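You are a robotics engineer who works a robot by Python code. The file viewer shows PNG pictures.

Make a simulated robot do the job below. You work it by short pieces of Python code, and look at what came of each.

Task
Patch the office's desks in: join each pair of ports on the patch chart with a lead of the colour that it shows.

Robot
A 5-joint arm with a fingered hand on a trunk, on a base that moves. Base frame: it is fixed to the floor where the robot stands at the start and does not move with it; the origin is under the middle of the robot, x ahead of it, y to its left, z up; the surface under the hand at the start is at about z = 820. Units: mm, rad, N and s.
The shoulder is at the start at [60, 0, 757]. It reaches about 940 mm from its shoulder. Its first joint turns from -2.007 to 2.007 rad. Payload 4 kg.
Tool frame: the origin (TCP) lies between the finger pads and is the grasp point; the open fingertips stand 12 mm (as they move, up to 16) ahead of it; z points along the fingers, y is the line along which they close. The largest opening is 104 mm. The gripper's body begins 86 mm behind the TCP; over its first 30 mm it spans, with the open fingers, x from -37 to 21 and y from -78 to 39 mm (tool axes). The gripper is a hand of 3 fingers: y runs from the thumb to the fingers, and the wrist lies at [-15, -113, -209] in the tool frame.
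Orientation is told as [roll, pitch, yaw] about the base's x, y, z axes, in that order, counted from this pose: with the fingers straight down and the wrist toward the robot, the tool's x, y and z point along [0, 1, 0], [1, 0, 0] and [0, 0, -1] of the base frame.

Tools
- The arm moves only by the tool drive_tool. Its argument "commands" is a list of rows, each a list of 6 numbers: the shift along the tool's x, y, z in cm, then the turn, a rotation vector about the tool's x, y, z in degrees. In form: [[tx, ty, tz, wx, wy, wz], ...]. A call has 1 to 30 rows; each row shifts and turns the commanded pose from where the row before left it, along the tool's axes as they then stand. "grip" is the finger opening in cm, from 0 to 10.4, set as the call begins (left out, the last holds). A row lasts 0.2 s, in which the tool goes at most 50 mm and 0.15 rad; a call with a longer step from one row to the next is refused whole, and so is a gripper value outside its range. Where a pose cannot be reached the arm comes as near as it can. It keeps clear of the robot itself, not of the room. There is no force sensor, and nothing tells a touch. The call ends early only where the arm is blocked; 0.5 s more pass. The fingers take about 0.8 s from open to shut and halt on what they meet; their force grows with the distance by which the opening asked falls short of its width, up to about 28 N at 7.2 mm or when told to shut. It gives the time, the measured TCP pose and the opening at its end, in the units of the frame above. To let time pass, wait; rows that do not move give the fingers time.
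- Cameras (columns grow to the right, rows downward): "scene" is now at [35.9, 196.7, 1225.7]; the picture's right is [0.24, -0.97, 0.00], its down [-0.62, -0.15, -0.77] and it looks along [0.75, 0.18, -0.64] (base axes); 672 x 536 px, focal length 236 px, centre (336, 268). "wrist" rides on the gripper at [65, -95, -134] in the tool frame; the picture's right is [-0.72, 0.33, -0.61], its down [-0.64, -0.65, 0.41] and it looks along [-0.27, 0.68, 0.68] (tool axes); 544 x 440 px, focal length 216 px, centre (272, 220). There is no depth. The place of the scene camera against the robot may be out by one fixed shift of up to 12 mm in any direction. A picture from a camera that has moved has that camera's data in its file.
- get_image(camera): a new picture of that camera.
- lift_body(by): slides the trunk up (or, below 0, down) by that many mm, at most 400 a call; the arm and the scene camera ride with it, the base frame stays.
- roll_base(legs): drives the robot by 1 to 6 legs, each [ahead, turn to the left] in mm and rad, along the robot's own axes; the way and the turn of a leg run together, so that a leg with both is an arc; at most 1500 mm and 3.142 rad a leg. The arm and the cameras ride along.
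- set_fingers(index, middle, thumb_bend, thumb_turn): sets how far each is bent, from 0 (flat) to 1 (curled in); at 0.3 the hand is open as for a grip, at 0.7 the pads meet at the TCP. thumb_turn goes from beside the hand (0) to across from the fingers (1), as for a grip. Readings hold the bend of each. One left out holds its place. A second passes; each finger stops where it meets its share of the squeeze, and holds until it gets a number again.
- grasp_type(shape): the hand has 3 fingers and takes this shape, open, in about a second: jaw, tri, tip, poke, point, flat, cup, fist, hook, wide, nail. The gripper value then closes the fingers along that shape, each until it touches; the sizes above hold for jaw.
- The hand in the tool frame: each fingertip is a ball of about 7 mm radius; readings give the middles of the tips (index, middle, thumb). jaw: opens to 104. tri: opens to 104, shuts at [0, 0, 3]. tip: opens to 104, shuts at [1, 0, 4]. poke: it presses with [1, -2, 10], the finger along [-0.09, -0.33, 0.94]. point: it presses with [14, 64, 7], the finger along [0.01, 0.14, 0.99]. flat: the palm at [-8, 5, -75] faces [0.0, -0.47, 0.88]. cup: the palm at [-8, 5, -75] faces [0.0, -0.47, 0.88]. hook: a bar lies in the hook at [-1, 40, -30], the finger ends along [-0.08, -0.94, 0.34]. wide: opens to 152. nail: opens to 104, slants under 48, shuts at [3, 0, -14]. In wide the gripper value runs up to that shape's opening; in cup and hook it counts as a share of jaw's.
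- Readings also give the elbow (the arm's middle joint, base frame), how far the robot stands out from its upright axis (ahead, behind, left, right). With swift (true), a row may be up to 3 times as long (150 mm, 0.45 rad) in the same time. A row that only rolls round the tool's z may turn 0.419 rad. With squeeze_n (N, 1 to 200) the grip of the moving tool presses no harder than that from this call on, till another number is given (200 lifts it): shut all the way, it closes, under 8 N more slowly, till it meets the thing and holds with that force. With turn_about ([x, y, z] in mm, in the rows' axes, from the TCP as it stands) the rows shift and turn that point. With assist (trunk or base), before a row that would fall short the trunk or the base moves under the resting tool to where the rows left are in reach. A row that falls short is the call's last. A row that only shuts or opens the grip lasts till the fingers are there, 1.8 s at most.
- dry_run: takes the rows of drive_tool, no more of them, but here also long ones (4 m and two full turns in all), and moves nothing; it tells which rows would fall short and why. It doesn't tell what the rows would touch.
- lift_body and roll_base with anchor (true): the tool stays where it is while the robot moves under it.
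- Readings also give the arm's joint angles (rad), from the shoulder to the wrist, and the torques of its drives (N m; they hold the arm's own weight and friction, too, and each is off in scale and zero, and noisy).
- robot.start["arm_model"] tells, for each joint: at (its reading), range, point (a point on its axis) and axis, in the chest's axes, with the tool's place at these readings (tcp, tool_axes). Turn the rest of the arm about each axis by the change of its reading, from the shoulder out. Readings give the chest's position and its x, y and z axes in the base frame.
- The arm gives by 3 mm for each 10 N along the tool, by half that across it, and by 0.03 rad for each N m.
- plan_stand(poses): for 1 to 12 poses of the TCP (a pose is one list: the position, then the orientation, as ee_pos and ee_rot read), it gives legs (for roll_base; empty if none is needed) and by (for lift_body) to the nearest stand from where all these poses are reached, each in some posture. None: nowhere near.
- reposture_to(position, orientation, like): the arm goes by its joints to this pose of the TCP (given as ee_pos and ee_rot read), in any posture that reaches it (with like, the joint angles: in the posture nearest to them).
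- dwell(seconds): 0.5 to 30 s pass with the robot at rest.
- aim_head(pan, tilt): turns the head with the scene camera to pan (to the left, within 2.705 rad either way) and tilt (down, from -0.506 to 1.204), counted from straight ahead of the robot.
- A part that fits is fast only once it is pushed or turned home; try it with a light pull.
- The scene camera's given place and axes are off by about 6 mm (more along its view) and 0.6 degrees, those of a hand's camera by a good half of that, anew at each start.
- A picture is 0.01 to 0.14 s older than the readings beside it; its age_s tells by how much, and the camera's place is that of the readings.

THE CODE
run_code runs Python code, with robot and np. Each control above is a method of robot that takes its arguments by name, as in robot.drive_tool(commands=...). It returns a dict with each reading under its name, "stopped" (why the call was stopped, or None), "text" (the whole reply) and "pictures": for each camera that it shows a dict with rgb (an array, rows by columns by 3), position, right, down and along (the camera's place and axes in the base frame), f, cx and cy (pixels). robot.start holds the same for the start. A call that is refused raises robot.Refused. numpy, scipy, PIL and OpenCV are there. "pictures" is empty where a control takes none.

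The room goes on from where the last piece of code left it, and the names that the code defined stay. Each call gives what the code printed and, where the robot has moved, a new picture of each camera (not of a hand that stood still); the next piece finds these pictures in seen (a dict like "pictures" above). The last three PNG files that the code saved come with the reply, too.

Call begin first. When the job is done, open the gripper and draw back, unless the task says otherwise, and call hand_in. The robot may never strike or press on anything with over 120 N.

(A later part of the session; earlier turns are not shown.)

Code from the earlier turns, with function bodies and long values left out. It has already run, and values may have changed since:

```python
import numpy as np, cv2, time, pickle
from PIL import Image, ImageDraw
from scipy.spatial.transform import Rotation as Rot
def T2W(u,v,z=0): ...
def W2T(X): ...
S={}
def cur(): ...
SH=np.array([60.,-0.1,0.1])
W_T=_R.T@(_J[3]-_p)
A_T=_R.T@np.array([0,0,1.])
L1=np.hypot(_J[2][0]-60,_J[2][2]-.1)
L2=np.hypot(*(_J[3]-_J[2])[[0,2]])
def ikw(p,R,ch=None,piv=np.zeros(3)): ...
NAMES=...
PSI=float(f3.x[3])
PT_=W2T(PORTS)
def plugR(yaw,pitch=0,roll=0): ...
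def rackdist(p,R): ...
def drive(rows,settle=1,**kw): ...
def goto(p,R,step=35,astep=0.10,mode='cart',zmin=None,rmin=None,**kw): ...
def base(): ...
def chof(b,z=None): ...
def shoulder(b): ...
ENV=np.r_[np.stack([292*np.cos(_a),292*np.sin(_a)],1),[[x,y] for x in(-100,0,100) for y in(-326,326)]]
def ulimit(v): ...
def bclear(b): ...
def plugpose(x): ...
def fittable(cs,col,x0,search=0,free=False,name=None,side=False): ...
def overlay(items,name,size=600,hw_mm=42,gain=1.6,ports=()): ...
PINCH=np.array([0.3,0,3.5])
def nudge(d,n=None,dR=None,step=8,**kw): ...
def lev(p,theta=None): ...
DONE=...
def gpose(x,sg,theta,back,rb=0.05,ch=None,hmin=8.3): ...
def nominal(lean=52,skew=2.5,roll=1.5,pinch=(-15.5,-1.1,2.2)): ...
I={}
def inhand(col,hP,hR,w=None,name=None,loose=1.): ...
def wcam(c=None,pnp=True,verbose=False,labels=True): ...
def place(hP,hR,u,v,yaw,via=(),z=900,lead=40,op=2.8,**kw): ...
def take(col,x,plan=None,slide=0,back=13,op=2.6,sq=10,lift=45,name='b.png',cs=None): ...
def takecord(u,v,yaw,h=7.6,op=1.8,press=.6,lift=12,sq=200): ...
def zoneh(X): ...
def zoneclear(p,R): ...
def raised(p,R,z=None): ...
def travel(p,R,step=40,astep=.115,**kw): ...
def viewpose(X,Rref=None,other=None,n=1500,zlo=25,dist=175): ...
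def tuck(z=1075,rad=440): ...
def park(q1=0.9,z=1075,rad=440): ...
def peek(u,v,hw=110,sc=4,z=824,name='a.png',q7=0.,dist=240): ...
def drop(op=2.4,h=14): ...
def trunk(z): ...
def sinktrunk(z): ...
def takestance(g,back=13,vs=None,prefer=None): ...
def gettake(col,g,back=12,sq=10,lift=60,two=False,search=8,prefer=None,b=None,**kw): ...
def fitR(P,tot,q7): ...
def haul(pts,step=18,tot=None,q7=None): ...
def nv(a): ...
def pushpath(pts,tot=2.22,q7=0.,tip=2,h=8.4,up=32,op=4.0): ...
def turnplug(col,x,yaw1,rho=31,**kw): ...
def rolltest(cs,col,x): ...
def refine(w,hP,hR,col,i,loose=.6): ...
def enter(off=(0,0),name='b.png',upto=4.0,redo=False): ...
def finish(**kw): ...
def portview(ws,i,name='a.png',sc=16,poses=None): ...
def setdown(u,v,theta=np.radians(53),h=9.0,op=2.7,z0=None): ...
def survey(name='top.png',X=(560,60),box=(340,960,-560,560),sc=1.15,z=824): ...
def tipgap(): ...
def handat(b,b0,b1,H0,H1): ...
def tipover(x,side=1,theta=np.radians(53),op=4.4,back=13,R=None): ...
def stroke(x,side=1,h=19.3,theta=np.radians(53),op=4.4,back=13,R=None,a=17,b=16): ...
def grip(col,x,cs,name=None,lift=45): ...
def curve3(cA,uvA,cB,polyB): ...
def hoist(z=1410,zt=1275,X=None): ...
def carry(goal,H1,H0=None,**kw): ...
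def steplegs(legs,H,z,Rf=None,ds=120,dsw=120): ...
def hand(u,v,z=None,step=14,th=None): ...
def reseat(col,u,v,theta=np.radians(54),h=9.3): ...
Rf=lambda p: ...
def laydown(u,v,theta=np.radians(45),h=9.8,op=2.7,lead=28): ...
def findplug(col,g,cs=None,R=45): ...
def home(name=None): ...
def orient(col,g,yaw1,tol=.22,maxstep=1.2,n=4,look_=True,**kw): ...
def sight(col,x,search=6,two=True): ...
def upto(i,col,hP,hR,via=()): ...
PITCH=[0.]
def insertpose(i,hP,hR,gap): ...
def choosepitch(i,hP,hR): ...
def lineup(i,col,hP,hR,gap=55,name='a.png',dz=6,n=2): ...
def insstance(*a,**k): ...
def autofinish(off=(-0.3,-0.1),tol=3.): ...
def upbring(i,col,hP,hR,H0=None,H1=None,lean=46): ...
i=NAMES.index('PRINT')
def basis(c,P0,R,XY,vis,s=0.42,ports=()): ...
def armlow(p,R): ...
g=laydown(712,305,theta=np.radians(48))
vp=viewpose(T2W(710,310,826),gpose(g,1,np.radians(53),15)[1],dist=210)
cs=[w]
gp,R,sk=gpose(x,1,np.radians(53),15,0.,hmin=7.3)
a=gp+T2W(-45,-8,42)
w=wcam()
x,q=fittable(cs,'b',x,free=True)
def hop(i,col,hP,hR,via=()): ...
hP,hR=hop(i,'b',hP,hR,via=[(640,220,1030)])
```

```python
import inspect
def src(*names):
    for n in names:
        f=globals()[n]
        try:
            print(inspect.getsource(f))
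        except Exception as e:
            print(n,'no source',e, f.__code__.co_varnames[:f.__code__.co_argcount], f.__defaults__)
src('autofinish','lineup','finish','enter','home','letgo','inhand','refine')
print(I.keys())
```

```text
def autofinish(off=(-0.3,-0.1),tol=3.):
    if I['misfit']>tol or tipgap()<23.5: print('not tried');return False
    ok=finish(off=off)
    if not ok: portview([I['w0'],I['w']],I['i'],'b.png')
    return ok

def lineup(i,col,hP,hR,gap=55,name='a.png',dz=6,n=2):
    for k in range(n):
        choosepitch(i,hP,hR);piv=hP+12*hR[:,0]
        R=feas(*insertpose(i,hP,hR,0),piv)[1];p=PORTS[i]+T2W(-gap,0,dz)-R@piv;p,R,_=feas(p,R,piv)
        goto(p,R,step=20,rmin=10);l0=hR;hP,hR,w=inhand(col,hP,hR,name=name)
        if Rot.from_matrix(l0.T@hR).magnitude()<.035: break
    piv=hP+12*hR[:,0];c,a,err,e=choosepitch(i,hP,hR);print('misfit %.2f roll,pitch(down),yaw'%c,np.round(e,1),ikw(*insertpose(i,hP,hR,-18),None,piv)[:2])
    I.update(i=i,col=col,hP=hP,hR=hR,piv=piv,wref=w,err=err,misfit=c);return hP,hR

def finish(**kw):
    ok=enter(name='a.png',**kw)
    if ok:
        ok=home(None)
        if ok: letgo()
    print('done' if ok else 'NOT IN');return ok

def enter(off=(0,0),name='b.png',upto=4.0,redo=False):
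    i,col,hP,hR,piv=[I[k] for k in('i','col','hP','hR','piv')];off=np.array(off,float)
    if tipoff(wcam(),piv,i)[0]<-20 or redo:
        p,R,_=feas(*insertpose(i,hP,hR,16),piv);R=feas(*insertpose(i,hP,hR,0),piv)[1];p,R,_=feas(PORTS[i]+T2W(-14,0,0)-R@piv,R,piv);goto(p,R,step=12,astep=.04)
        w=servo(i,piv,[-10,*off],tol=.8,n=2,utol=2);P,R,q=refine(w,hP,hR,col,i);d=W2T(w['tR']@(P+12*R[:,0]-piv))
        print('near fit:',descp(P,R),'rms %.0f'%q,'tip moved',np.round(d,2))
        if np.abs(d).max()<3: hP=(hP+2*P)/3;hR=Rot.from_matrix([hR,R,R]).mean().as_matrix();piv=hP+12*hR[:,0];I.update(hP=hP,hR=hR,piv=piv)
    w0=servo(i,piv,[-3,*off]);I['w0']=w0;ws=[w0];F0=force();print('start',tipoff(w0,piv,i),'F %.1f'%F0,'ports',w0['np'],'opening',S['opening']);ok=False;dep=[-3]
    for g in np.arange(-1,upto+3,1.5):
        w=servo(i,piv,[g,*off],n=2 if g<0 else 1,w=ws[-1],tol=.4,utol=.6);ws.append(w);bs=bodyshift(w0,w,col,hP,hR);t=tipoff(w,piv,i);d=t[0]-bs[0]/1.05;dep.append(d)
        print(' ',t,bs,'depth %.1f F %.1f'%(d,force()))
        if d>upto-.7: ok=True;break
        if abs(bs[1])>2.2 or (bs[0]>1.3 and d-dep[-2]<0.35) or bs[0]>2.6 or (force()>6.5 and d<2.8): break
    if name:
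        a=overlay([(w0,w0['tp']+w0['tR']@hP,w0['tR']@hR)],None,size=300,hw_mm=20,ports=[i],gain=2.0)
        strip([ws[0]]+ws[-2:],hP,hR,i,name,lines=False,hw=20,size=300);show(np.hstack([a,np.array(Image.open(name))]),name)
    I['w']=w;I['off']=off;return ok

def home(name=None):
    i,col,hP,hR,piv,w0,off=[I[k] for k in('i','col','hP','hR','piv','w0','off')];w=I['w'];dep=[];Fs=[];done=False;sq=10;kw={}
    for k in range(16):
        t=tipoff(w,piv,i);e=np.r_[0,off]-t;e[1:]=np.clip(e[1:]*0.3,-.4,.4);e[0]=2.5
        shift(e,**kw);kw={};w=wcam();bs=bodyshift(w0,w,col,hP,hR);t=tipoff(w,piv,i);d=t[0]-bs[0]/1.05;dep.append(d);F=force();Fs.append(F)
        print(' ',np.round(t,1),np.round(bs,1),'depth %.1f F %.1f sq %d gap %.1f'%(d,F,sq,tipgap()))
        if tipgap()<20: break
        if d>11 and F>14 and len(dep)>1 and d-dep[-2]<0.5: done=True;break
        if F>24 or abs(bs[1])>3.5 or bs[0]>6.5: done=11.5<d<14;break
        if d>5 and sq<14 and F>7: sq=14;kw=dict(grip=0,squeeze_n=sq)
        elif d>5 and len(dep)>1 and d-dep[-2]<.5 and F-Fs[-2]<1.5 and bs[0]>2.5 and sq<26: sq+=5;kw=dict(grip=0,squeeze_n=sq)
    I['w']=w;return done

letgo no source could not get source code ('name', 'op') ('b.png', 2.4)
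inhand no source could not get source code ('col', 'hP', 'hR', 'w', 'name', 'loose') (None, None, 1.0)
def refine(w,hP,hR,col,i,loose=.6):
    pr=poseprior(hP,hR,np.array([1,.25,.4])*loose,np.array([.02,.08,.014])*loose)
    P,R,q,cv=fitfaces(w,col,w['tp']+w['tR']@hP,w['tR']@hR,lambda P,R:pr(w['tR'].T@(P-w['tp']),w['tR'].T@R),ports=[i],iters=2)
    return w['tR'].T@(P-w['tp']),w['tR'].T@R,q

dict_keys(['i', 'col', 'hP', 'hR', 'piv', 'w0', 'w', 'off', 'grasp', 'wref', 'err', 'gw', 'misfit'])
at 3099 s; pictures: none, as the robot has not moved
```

```python
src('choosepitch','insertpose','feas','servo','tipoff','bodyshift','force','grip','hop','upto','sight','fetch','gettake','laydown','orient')
print(I['grasp'])
w=wcam()
Image.fromarray(w['rgb']).resize((1088,880)).save('a.png')
```

```text
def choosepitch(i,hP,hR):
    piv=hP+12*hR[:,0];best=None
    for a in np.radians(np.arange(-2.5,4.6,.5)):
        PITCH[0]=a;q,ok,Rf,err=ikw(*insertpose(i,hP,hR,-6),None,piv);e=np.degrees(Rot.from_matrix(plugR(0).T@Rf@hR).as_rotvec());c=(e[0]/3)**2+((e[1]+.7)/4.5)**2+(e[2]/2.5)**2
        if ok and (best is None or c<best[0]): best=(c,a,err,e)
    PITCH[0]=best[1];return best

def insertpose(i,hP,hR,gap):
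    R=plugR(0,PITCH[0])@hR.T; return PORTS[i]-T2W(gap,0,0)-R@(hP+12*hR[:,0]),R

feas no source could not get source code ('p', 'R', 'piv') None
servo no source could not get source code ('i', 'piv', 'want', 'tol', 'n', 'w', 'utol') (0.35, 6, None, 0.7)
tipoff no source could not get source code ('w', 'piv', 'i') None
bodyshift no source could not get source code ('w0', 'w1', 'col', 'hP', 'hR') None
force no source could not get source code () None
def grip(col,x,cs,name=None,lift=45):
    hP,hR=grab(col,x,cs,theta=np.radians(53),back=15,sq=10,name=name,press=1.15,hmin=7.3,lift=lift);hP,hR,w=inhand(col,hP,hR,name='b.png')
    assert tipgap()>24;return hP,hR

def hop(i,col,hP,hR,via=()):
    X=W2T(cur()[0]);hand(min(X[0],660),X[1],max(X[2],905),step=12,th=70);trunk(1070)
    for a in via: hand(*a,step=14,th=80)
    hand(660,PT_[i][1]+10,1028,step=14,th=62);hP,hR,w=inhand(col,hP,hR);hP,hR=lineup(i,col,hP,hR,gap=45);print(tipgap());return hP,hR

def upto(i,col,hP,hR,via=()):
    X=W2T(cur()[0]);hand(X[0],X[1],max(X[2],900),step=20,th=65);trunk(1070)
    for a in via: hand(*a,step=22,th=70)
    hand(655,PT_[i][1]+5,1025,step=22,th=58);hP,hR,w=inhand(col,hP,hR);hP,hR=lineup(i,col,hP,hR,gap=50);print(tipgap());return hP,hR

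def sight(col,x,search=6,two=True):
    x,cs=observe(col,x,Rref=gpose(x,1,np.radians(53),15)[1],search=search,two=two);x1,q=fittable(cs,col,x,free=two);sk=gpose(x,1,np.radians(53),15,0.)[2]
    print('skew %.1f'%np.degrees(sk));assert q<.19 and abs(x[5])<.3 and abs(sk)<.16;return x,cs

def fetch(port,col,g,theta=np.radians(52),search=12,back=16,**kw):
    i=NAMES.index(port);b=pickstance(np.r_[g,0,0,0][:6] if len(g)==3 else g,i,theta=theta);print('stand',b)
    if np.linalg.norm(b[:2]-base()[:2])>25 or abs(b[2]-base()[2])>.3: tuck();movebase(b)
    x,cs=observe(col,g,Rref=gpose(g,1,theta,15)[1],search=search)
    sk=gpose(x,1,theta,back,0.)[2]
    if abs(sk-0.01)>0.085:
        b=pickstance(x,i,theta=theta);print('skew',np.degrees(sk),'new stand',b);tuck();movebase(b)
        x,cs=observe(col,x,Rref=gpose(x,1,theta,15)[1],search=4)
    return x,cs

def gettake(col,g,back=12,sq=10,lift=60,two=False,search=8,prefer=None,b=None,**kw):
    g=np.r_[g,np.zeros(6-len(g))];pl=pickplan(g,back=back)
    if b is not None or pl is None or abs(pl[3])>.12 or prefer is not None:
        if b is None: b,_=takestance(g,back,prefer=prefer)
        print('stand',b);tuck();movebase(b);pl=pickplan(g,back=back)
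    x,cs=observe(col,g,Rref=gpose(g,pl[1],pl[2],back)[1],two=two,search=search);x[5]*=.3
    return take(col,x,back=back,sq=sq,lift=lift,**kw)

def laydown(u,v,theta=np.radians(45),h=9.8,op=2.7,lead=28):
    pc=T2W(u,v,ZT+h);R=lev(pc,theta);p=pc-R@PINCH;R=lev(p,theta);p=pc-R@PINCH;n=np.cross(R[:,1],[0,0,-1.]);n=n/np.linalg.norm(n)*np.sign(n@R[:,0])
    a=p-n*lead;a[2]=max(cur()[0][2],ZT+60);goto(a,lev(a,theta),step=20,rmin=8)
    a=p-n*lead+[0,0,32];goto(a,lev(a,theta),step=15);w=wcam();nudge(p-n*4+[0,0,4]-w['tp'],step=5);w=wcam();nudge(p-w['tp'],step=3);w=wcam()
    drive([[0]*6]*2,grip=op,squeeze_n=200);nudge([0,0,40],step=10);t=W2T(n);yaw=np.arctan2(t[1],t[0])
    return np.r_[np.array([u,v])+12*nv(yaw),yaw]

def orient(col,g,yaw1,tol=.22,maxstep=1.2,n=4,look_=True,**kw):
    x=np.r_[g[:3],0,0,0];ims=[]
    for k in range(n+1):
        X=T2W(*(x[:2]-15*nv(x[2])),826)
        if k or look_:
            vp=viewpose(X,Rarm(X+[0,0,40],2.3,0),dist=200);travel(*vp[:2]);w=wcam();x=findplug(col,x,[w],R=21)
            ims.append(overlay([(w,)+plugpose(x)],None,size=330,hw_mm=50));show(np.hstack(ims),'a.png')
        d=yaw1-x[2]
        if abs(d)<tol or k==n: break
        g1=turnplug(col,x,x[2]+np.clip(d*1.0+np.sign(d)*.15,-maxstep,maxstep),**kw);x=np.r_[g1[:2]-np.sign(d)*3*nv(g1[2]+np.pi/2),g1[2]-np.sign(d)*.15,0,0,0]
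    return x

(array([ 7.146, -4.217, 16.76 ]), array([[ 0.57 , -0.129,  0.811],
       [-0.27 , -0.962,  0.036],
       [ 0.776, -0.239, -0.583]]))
at 3099 s; pictures: a.png
```

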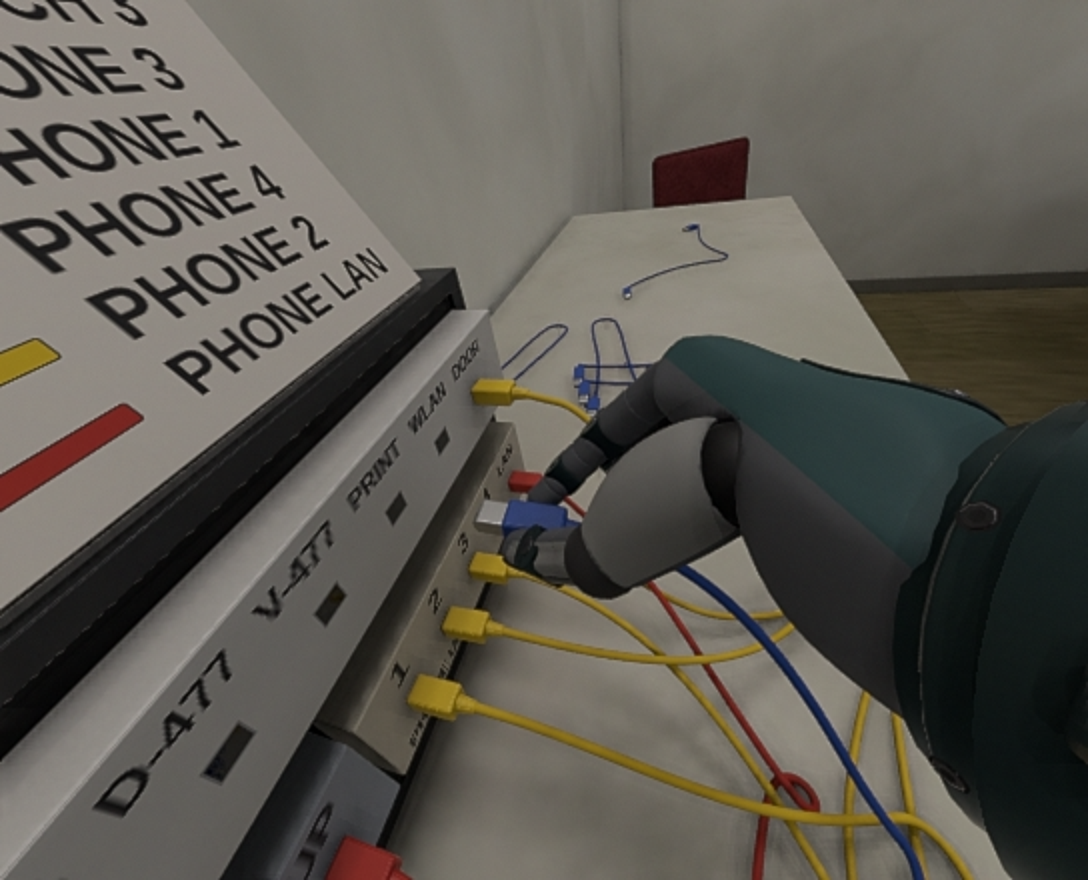

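```python
ok=autofinish(tol=4)
print(ok,DONE)
```

```text
near fit: pinch [-13.22  -0.66   1.57] skew -4.8 roll 2.2 lean 43.7 rms 16 tip moved [-0.06 -0.24  0.19]
start [-3.136 -0.23  -0.074] F -0.4 ports 8 opening 11.4
  [-1.351 -0.898  0.089] [ 0.031  0.154 -0.492] depth -1.4 F -0.2
  [ 0.14  -0.926  0.051] [ 0.052  0.233 -0.684] depth 0.1 F -0.2
  [ 2.036  0.099 -0.494] [ 0.229  1.124 -3.93 ] depth 1.8 F 1.4
  [ 2.547  0.089 -0.36 ] [ 0.644  1.123 -3.768] depth 1.9 F 2.3
  [ 4.413 -0.6    0.833] [ 2.125  1.259 -4.765] depth 2.4 F 4.3
  [ 6.327 -0.416  0.035] [ 1.928  0.304 -3.419] depth 4.5 F 5.5
  [ 7.4 -0.2  0.5] [ 2.2  0.2 -3.5] depth 5.3 F 7.4 sq 10 gap 23.9
  [ 8.9 -0.4  0.6] [ 3.1  0.2 -3.6] depth 5.9 F 10.6 sq 14 gap 24.6
  [10.5 -0.6  1.3] [ 3.9  0.7 -4.2] depth 6.8 F 13.3 sq 14 gap 24.4
  [11.5 -0.6  1. ] [ 4.6  0.6 -3.1] depth 7.1 F 16.2 sq 14 gap 22.4
  [16.1  0.2  0.9] [ 4.4  0.2 -2. ] depth 11.9 F 13.4 sq 14 gap 22.8
  [16.6  0.3  1. ] [ 4.3  0.1 -1.8] depth 12.6 F 17.2 sq 14 gap 22.7
  [16.9 -0.4  0.7] [ 4.2  1.  -1.6] depth 12.9 F 18.9 sq 14 gap 22.2
pulled with 2.9 N [14.073  0.22  -0.381]
gap to the panel -0.4 -0.2
done
True {'P4': 'y', 'PLAN': 'r', 'S5': 'b', 'SUP': 'r', 'P3': 'y', 'P2': 'y', 'P1': 'y', 'DOOR': 'y', 'PRINT': 'b'}
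at 3120 s; pictures: scene, wrist, a.png, b.png
```

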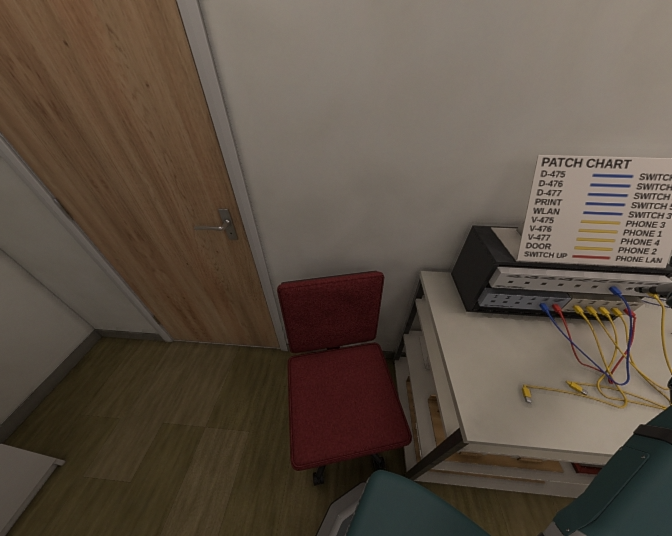

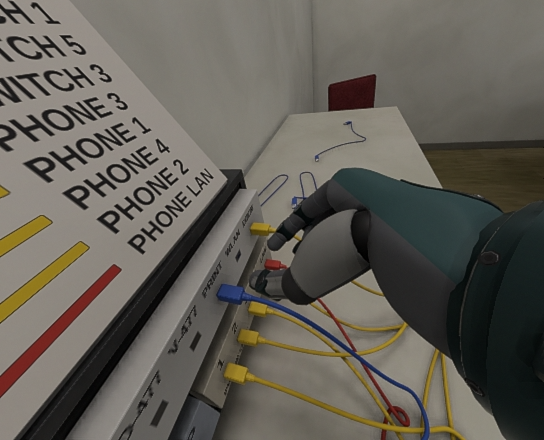

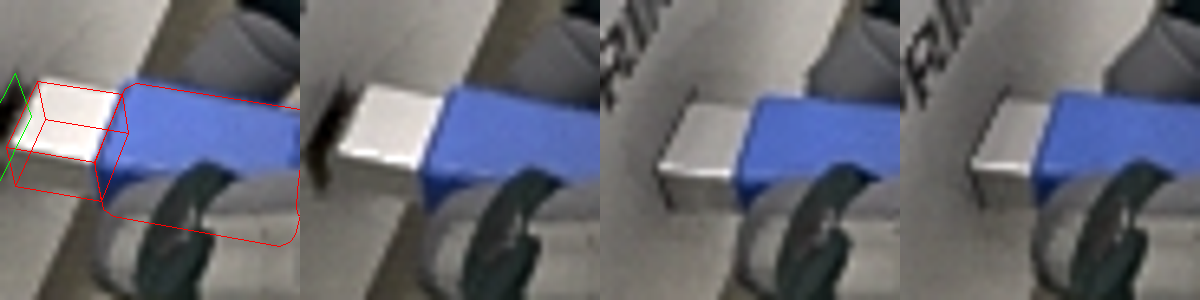

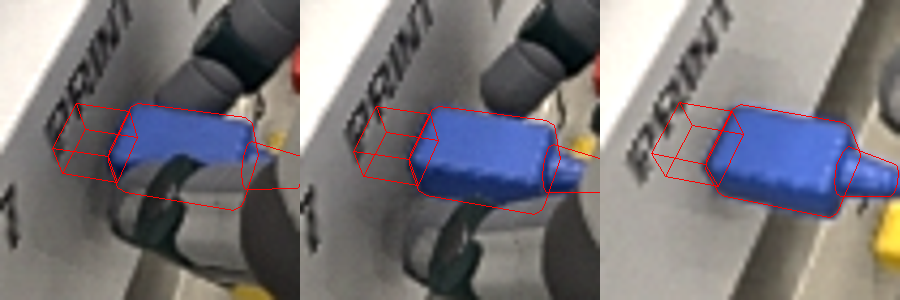

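```python
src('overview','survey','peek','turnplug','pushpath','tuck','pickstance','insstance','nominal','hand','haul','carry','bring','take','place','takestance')
print(W2T(cur()[0]),base())
```

```text
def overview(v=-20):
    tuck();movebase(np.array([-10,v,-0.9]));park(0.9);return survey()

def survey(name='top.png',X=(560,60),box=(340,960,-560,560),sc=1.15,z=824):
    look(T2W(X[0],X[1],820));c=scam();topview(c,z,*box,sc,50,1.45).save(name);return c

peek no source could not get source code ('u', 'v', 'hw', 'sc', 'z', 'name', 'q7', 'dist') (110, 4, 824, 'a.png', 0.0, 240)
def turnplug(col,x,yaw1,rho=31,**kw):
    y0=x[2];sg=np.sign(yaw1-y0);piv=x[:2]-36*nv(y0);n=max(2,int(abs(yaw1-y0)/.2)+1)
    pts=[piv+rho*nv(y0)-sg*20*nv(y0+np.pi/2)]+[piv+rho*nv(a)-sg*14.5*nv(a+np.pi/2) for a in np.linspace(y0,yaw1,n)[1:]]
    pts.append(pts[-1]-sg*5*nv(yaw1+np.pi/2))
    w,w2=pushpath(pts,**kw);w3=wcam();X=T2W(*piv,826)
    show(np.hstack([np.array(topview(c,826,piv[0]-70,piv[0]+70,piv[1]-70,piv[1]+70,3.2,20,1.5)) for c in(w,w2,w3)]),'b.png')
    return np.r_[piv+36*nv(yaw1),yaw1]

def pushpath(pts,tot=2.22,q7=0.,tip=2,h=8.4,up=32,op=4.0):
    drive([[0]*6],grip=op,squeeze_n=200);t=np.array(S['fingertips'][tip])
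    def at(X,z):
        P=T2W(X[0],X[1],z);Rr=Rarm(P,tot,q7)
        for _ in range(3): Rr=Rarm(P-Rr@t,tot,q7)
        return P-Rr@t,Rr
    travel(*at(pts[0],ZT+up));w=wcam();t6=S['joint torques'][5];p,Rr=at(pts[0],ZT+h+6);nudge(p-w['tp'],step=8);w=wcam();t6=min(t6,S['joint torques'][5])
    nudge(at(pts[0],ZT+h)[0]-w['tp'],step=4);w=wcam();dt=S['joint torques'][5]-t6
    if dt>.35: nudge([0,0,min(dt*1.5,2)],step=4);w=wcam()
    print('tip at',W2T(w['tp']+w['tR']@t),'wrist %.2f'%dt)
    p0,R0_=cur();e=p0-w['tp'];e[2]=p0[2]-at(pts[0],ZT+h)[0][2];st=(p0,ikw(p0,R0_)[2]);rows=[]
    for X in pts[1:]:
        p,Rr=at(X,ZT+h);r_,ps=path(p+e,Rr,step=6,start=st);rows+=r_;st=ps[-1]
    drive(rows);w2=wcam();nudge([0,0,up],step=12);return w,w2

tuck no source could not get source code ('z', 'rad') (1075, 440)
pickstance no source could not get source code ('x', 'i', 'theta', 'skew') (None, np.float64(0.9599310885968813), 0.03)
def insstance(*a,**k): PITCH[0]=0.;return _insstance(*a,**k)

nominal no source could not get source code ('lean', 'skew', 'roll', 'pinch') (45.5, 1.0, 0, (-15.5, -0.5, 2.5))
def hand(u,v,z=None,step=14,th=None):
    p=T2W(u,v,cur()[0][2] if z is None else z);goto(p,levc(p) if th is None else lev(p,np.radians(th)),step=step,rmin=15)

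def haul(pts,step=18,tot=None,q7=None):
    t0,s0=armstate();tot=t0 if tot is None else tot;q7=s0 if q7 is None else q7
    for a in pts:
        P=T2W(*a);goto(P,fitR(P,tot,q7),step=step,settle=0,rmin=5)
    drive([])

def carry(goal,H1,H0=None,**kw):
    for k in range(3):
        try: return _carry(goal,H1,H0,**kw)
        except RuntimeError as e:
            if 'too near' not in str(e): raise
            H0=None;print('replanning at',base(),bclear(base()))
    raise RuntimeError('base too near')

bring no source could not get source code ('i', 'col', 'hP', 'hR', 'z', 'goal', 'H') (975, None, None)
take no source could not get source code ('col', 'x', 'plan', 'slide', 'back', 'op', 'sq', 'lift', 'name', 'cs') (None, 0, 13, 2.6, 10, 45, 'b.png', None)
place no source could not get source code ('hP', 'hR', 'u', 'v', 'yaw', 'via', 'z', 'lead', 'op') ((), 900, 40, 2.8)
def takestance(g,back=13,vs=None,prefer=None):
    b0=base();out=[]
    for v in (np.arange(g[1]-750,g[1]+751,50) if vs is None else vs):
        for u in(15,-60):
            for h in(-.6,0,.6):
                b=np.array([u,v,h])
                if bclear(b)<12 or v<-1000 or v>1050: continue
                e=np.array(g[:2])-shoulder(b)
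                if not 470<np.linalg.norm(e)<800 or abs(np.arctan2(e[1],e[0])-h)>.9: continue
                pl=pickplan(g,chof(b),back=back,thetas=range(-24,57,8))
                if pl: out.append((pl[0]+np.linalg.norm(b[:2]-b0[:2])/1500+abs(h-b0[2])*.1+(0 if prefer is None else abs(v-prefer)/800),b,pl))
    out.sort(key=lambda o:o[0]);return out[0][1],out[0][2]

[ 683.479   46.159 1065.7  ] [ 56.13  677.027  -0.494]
at 3120 s; pictures: none, as the robot has not moved
```

```python
tuck()
print(W2T(cur()[0]),S['chest position'] if 'chest position' in S else S.keys())
trunk(975)
peek(480,270,hw=150,sc=3.2)
```

```text
[ 412.504  330.212 1075.1  ] [-247.4, 632.7, 1069.5]
at 3130 s; pictures: scene, wrist, a.png
```

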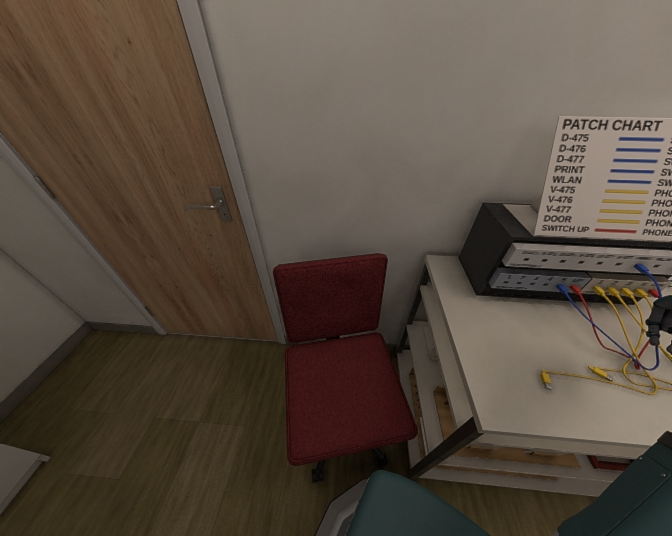

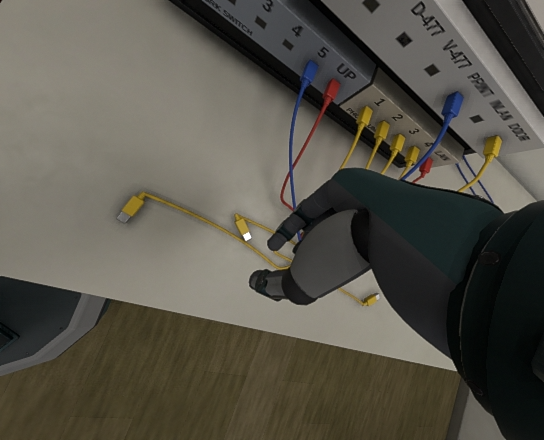

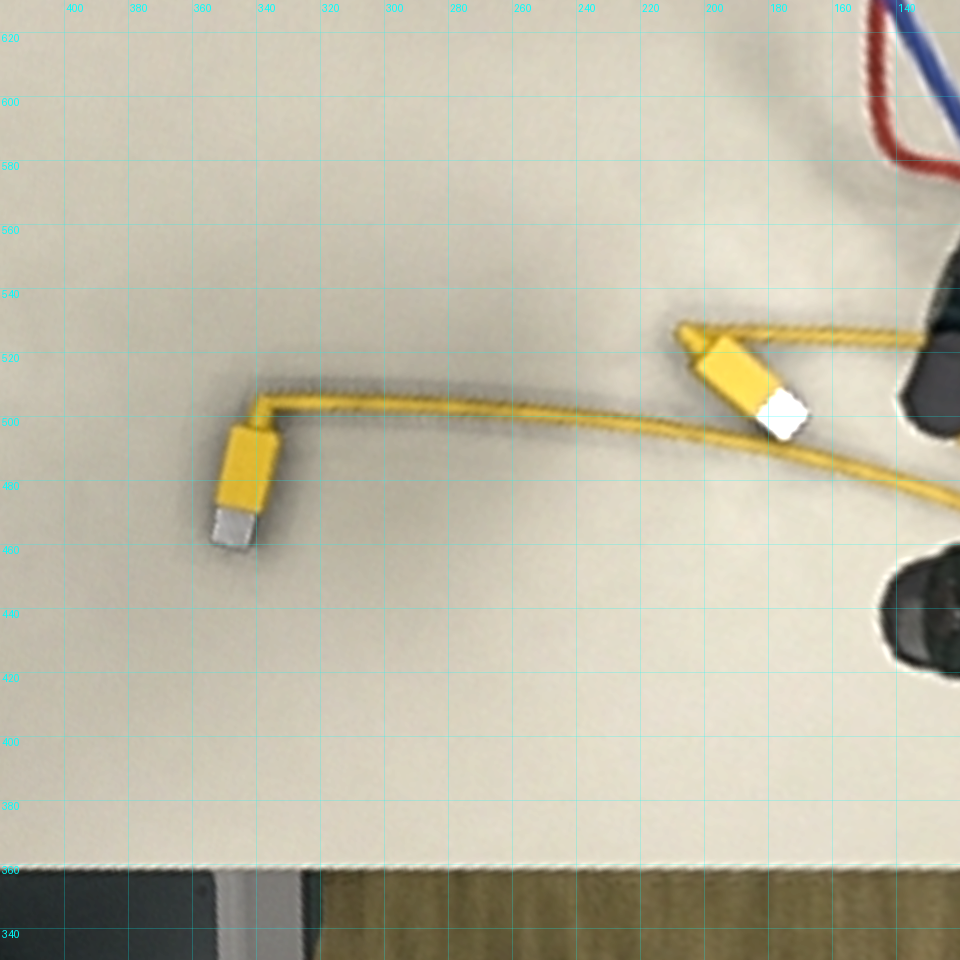

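```python
for nm in ['V476','V477','S4','S3','WLAN','D476','S2','S1','D477','D475','V475']:
    i=NAMES.index(nm)
    try:
        b=insstance(i,*nominal(49,0));sh=shoulder(b)
        e=np.array([490,370])-sh
        print(nm,np.round(b,2),'clear %.0f'%bclear(b),'shoulder',np.round(sh),'radial to (490,370) %.0f dist %.0f'%(np.degrees(np.arctan2(e[1],e[0])),np.linalg.norm(e)))
    except Exception as ex: print(nm,ex)
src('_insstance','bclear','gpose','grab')
```

```text
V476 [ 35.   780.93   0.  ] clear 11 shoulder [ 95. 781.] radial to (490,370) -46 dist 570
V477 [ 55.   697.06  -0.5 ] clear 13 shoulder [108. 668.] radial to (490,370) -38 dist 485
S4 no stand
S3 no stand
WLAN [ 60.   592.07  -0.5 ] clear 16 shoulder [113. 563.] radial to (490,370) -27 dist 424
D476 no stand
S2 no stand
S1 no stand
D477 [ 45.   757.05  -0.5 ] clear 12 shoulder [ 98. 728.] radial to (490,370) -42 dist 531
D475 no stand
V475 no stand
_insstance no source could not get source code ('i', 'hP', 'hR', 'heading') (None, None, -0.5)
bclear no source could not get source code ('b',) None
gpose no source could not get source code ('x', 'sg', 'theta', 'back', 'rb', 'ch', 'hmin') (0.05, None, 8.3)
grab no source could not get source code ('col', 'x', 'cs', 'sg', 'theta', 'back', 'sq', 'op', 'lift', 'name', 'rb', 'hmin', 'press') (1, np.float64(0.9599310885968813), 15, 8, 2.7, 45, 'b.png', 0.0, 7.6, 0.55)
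at 3130 s; pictures: none, as the robot has not moved
```

```python
import subprocess,re,glob
def libsrc(name):
    out=[]
    for f in sorted(glob.glob('/workdir/runs/start0/lib*.py'),key=lambda s:int(re.findall(r'lib(\d*)',s)[-1] or 0)):
        t=open(f).read()
        for m in re.finditer(r'^def %s\(.*?(?=^\S)'%name,t+'\n#',flags=re.S|re.M): out.append((f,m.group(0)))
    if out: print('#',out[-1][0],len(out));print(out[-1][1])
    else: print('none',name)
for n in ['insstance','bclear','gpose','ikw','feas','nominal','plugR','shoulder','chof','pickstance','lev','Rarm','movebase','grab']: libsrc(n)
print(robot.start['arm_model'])
```

```text
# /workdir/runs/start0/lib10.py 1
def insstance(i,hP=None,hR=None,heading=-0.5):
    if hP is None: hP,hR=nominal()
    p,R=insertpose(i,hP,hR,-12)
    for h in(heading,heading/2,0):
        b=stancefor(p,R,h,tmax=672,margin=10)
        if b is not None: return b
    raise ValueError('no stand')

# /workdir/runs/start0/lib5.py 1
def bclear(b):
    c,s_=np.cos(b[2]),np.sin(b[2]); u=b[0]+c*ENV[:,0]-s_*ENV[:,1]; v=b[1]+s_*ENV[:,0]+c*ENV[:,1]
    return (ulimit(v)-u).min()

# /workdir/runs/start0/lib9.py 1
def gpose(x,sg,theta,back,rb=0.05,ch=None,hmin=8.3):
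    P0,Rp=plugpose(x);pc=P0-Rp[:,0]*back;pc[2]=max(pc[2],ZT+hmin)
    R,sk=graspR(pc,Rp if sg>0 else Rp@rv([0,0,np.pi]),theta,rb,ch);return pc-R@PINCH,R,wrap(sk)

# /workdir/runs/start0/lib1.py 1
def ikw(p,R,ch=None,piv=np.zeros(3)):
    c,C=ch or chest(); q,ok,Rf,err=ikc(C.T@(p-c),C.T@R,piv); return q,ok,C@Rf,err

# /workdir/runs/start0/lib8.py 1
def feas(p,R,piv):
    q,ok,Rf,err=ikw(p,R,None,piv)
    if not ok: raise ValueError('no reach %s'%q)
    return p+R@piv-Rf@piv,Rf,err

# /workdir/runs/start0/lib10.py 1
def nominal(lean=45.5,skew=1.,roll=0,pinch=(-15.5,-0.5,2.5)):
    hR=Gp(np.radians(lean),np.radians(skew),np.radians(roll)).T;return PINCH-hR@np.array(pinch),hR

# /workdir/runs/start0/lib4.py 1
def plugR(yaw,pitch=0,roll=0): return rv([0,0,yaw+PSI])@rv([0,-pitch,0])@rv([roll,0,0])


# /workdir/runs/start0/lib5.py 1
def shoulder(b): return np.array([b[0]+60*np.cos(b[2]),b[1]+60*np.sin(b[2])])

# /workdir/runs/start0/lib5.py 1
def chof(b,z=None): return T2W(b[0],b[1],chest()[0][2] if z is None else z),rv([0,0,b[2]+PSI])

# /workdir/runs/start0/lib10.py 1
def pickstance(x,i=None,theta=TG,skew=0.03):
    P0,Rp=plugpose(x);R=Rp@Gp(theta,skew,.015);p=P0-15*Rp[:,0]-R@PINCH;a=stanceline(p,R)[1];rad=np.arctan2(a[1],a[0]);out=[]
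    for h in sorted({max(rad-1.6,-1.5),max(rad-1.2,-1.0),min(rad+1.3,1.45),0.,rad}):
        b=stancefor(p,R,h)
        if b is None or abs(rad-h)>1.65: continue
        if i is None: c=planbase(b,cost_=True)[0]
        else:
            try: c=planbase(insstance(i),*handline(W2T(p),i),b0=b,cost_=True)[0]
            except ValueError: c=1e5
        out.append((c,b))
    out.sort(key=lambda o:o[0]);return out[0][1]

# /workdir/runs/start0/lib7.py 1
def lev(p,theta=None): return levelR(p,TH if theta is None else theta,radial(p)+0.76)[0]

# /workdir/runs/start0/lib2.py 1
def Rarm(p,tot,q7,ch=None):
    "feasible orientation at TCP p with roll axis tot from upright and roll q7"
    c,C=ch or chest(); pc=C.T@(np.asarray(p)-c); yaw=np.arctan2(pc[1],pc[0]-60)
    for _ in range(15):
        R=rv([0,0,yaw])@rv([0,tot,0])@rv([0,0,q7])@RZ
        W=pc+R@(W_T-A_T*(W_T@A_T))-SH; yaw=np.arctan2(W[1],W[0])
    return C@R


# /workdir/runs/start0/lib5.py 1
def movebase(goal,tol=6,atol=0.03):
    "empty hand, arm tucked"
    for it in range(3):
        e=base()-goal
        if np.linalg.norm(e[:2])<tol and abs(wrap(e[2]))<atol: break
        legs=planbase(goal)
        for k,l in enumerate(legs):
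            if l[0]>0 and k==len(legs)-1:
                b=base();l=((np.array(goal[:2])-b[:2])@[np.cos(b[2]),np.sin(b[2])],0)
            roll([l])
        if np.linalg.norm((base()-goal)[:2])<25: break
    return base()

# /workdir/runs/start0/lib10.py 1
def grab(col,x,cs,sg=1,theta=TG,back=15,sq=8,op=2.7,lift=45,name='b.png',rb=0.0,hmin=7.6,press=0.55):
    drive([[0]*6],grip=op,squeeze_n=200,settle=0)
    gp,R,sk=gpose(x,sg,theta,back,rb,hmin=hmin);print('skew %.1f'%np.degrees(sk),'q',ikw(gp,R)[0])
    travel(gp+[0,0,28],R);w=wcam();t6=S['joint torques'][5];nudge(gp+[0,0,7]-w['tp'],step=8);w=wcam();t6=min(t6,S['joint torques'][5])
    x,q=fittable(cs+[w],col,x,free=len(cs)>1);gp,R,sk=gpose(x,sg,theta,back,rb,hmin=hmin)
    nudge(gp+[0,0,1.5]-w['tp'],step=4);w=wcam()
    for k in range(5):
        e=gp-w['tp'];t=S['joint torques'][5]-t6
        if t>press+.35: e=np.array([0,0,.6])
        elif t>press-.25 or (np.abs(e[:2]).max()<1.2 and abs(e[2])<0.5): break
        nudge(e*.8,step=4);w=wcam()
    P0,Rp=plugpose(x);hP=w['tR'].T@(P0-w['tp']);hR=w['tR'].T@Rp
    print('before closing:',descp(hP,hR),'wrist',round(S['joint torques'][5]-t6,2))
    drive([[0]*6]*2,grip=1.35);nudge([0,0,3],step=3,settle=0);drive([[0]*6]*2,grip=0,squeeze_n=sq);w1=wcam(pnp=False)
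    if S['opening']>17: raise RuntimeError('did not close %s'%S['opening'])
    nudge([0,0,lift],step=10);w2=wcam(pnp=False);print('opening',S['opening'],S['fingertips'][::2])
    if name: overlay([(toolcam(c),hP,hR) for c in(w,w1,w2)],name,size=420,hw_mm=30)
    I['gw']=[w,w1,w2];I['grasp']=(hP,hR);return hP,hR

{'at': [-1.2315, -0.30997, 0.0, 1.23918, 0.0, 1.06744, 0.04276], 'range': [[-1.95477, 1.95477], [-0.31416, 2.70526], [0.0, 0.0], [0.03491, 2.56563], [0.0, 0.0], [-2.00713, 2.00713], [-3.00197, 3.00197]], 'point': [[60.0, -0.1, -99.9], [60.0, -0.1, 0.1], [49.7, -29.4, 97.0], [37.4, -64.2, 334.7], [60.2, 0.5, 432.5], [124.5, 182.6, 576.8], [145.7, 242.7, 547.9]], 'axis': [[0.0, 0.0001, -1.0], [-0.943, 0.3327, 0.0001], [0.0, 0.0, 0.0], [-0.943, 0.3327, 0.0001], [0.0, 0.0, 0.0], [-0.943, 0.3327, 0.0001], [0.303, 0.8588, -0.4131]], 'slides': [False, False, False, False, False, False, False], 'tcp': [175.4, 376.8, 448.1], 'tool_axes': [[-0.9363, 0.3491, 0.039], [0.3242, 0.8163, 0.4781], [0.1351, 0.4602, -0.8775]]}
at 3130 s; pictures: none, as the robot has not moved
```

```python
for n in ['stancefor','stanceline','ulimit','ikc','Gp','levelR','graspR','planbase']: libsrc(n)
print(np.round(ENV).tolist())
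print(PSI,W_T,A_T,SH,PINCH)
print([ (v,float(ulimit(np.array([v]))[0])) for v in range(400,1500,50)])
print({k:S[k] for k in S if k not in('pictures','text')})
```

```text
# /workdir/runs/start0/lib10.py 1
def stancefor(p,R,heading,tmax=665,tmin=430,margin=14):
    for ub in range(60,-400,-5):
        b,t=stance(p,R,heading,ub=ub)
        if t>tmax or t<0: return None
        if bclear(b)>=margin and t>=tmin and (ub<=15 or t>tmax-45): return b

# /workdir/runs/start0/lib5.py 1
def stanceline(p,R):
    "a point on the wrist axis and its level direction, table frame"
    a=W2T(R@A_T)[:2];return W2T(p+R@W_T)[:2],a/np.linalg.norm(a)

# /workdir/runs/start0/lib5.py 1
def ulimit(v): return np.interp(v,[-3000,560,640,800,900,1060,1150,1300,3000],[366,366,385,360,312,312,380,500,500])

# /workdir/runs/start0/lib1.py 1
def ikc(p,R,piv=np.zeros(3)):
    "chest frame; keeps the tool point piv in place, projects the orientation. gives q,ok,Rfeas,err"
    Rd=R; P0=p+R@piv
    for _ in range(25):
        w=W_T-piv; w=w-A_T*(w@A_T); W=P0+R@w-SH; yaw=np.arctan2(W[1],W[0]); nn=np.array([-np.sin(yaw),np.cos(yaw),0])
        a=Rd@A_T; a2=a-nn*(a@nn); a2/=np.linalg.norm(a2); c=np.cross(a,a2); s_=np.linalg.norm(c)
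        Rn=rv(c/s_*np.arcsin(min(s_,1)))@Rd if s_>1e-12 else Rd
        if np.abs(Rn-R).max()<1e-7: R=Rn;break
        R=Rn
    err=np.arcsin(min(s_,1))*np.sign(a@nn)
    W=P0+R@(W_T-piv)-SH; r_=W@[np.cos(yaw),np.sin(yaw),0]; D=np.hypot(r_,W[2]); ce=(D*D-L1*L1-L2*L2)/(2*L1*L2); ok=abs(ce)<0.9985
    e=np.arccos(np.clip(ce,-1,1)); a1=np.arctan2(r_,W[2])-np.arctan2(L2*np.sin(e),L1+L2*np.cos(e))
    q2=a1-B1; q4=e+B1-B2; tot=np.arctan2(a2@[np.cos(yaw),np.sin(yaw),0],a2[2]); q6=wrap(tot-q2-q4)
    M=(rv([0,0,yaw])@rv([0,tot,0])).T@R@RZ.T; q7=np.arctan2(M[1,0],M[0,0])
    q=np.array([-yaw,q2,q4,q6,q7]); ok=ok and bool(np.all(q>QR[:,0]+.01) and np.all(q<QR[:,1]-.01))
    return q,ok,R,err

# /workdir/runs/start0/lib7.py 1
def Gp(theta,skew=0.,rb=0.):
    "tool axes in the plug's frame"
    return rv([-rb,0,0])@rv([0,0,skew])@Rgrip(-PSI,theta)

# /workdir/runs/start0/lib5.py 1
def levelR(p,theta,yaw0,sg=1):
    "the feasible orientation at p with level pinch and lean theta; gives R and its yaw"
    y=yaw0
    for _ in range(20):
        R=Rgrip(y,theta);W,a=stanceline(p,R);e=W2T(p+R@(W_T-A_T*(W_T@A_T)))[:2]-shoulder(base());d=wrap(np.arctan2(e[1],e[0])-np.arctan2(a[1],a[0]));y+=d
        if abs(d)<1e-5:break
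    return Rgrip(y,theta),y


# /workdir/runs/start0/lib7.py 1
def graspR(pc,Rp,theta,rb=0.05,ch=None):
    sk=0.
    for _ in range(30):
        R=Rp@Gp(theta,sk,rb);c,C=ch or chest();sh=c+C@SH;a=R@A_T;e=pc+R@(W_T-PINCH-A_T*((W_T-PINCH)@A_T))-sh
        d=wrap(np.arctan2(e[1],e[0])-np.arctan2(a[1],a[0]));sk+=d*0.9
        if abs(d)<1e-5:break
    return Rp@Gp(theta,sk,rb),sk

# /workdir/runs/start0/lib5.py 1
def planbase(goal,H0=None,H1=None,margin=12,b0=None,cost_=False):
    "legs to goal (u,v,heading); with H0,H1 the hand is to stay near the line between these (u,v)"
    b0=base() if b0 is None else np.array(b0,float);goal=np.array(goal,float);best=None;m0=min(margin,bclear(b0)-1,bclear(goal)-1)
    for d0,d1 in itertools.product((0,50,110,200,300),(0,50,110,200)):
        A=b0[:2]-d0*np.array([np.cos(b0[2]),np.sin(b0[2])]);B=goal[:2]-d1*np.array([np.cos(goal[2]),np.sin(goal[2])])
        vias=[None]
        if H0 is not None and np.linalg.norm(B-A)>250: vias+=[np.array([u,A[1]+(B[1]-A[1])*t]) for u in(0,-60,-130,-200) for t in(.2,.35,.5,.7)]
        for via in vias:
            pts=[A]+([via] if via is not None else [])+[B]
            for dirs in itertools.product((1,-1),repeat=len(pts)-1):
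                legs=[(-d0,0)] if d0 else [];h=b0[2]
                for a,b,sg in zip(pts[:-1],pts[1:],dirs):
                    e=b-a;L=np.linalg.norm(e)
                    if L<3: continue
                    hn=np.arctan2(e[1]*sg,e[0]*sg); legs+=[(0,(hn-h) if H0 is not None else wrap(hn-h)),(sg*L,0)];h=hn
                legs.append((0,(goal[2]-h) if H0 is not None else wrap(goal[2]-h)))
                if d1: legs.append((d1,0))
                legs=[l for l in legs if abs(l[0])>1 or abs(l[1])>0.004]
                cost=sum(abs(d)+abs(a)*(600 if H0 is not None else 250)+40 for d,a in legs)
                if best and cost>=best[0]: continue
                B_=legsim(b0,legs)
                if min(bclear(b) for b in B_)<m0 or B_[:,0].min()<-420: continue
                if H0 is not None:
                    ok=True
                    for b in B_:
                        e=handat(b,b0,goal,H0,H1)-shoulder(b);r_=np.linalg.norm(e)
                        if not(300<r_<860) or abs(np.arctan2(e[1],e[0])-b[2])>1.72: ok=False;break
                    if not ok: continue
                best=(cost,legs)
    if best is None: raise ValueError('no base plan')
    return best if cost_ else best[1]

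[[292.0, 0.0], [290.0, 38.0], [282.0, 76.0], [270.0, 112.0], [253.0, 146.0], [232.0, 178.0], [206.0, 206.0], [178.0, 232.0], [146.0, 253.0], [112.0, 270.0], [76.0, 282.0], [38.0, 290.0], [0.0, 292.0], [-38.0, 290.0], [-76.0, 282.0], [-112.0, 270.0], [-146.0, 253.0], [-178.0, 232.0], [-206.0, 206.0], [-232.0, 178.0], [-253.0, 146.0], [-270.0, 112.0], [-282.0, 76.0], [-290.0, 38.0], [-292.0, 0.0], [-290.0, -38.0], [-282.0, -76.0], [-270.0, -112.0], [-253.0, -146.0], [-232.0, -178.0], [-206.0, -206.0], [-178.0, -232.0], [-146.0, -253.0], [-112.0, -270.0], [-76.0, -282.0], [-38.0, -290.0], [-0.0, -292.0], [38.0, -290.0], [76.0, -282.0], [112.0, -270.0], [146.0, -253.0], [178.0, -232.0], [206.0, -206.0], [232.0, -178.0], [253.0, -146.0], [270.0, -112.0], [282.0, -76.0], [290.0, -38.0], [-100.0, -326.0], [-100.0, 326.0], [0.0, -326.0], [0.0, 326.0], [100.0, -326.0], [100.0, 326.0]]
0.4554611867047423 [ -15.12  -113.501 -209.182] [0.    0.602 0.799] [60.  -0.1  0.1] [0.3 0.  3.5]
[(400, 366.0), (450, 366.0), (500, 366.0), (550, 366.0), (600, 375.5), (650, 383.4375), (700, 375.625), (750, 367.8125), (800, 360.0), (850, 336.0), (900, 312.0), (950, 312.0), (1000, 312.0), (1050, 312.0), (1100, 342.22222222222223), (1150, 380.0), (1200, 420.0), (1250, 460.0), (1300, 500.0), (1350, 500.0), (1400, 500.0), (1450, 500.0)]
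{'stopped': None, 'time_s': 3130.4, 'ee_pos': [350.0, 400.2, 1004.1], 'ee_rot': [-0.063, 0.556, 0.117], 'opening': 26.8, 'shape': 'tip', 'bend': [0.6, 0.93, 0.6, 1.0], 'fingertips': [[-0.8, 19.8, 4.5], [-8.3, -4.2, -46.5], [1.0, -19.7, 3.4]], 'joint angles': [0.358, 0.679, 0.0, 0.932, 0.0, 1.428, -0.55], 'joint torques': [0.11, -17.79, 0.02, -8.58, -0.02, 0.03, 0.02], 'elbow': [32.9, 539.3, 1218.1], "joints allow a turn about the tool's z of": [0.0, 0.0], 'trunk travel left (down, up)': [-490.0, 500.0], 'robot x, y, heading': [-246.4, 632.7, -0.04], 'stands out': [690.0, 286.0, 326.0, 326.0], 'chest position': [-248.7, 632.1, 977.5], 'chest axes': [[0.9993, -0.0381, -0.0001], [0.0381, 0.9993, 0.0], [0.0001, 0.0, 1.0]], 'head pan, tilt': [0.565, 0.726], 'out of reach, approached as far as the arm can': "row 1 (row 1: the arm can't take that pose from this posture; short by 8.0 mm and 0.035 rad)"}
at 3130 s; pictures: none, as the robot has not moved
```

```python
x=orient('y',[470,346,np.radians(171)],np.radians(88))
print(x[:2],np.degrees(x[2]))
```

```text
found [471.621 344.665] 166.48064868077495 [np.float64(0.13)]
tip at [471.184 325.229 829.809] wrist 0.22
found [502.03  370.478] 91.98825401865433 [np.float64(0.09)]
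[502.03  370.478] 91.98825401865433
at 3144 s; pictures: scene, wrist, b.png, a.png
```

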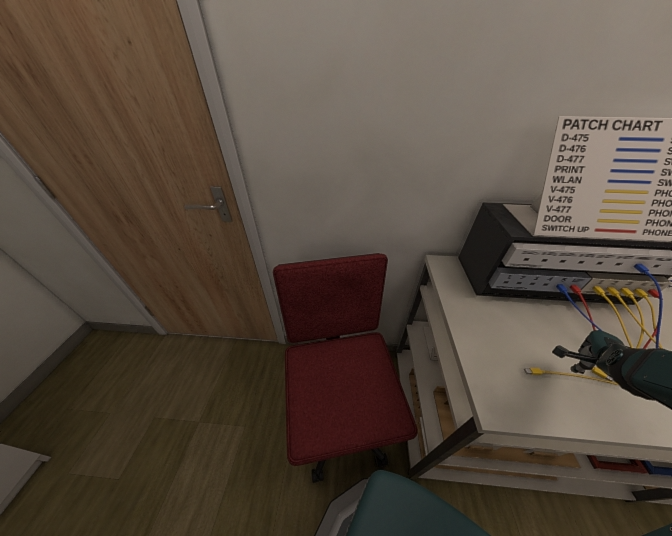

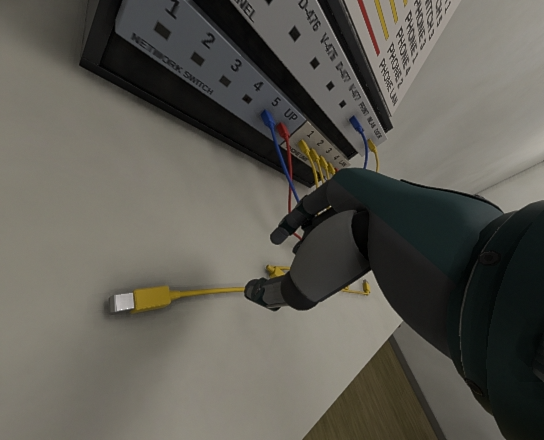

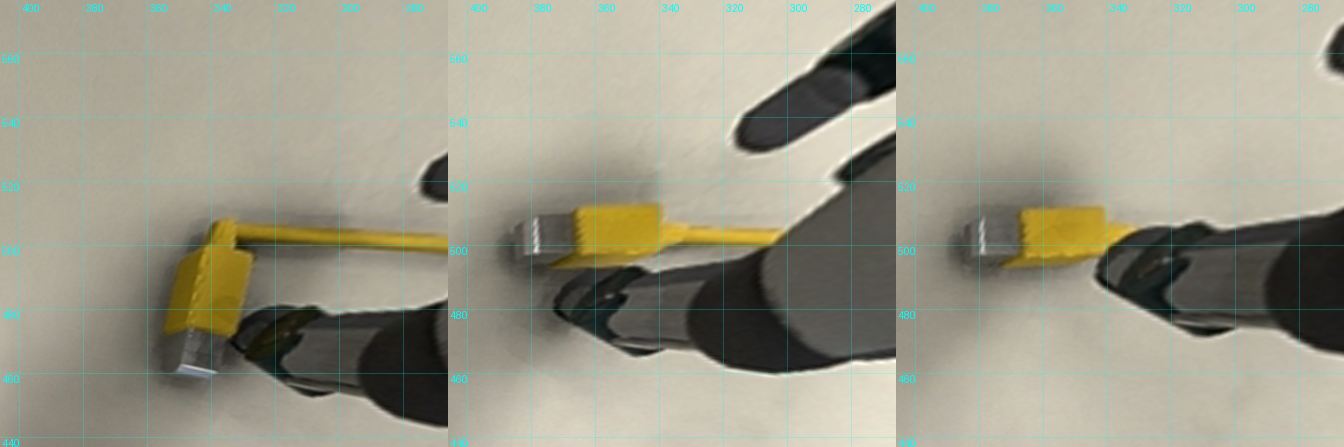

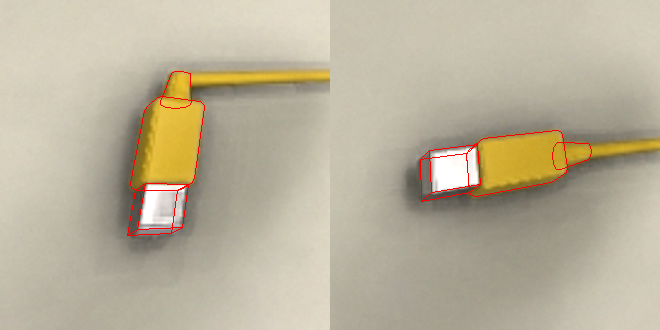

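```python
def reachD(p,R,ch,piv):
    q,ok,Rf,err=ikw(p,R,ch,piv);W=p+R@piv+Rf@(W_T-piv);return np.linalg.norm(W-(ch[0]+ch[1]@SH)),ok,Rf
def misfit(i,hP,hR,b,Dmax=684):
    piv=hP+12*hR[:,0];ch=chof(b,1070 if PT_[i][2]>980 else 975);best=None
    for a in np.radians(np.arange(-2.5,4.6,1.)):
        PITCH[0]=a;p,R=insertpose(i,hP,hR,-19);D,ok,Rf=reachD(p,R,ch,piv);e=np.degrees(Rot.from_matrix(plugR(0).T@Rf@hR).as_rotvec());c=(e[0]/3)**2+((e[1]+.7)/4.5)**2+(e[2]/2.5)**2
        if ok and D<Dmax and (best is None or c<best[0]): best=(c,D,e)
    PITCH[0]=0.;return best
def leftstand(i,hP,hR,margin=8,Dmax=684,hs=(0.,)):
    out=[]
    for h in hs:
        for v in np.arange(PT_[i][1]+440,PT_[i][1]+680,10):
            b=np.array([0.,v,h]);b[0]=min(bclear(b)-margin,60);m=misfit(i,hP,hR,b,Dmax)
            if m: out.append((m[0]+max(m[1]-660,0)/100,b,m))
    out.sort(key=lambda o:o[0]);return out[0][1],out[0][2]
print(PT_[0],L1,L2)
for nm in ['V476','S4','S2','S1','D475']:
    i=NAMES.index(nm)
    for lean in(42,45,49):
        b,m=leftstand(i,*nominal(lean,0));print(nm,lean,np.round(b),'misfit %.2f D %.0f'%m[:2],np.round(m[2],1))
```

```text
[ 745.796  354.025 1009.867] 341.4343762465966 356.5235698542221
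V476 42 [ 36. 784.   0.] misfit 0.73 D 677 [ 0.8 -3.2  1.5]
V476 45 [ 41. 774.   0.] misfit 0.28 D 662 [ 0.5 -2.   1. ]
V476 49 [ 41. 774.   0.] misfit 0.00 D 655 [ 0.  -0.5  0.1]
S4 42 [ 26. 817.   0.] misfit 1.25 D 678 [ 1.1 -3.5  2.1]
S4 45 [ 22. 827.   0.] misfit 0.42 D 683 [ 0.6 -2.1  1.3]
S4 49 [ 30. 807.   0.] misfit 0.10 D 654 [ 0.2 -1.7  0.5]
S2 42 [ 13. 897.   0.] misfit 1.74 D 682 [ 1.  -5.4  1.9]
S2 45 [ 13. 897.   0.] misfit 0.79 D 680 [ 0.8 -3.2  1.6]
S2 49 [ 13. 897.   0.] misfit 0.16 D 674 [ 0.3 -1.8  0.7]
S1 42 [ 12. 937.   0.] misfit 1.78 D 683 [ 1.  -5.4  1.9]
S1 45 [ 12. 937.   0.] misfit 0.82 D 681 [ 0.8 -3.2  1.6]
S1 49 [ 12. 947.   0.] misfit 0.08 D 681 [ 0.2 -1.7  0.4]
D475 42 [ 12. 924.   0.] misfit 1.78 D 683 [ 1.  -5.4  1.9]
D475 45 [ 12. 924.   0.] misfit 0.82 D 681 [ 0.8 -3.2  1.6]
D475 49 [ 12. 934.   0.] misfit 0.08 D 681 [ 0.2 -1.7  0.4]
at 3144 s; pictures: none, as the robot has not moved
```

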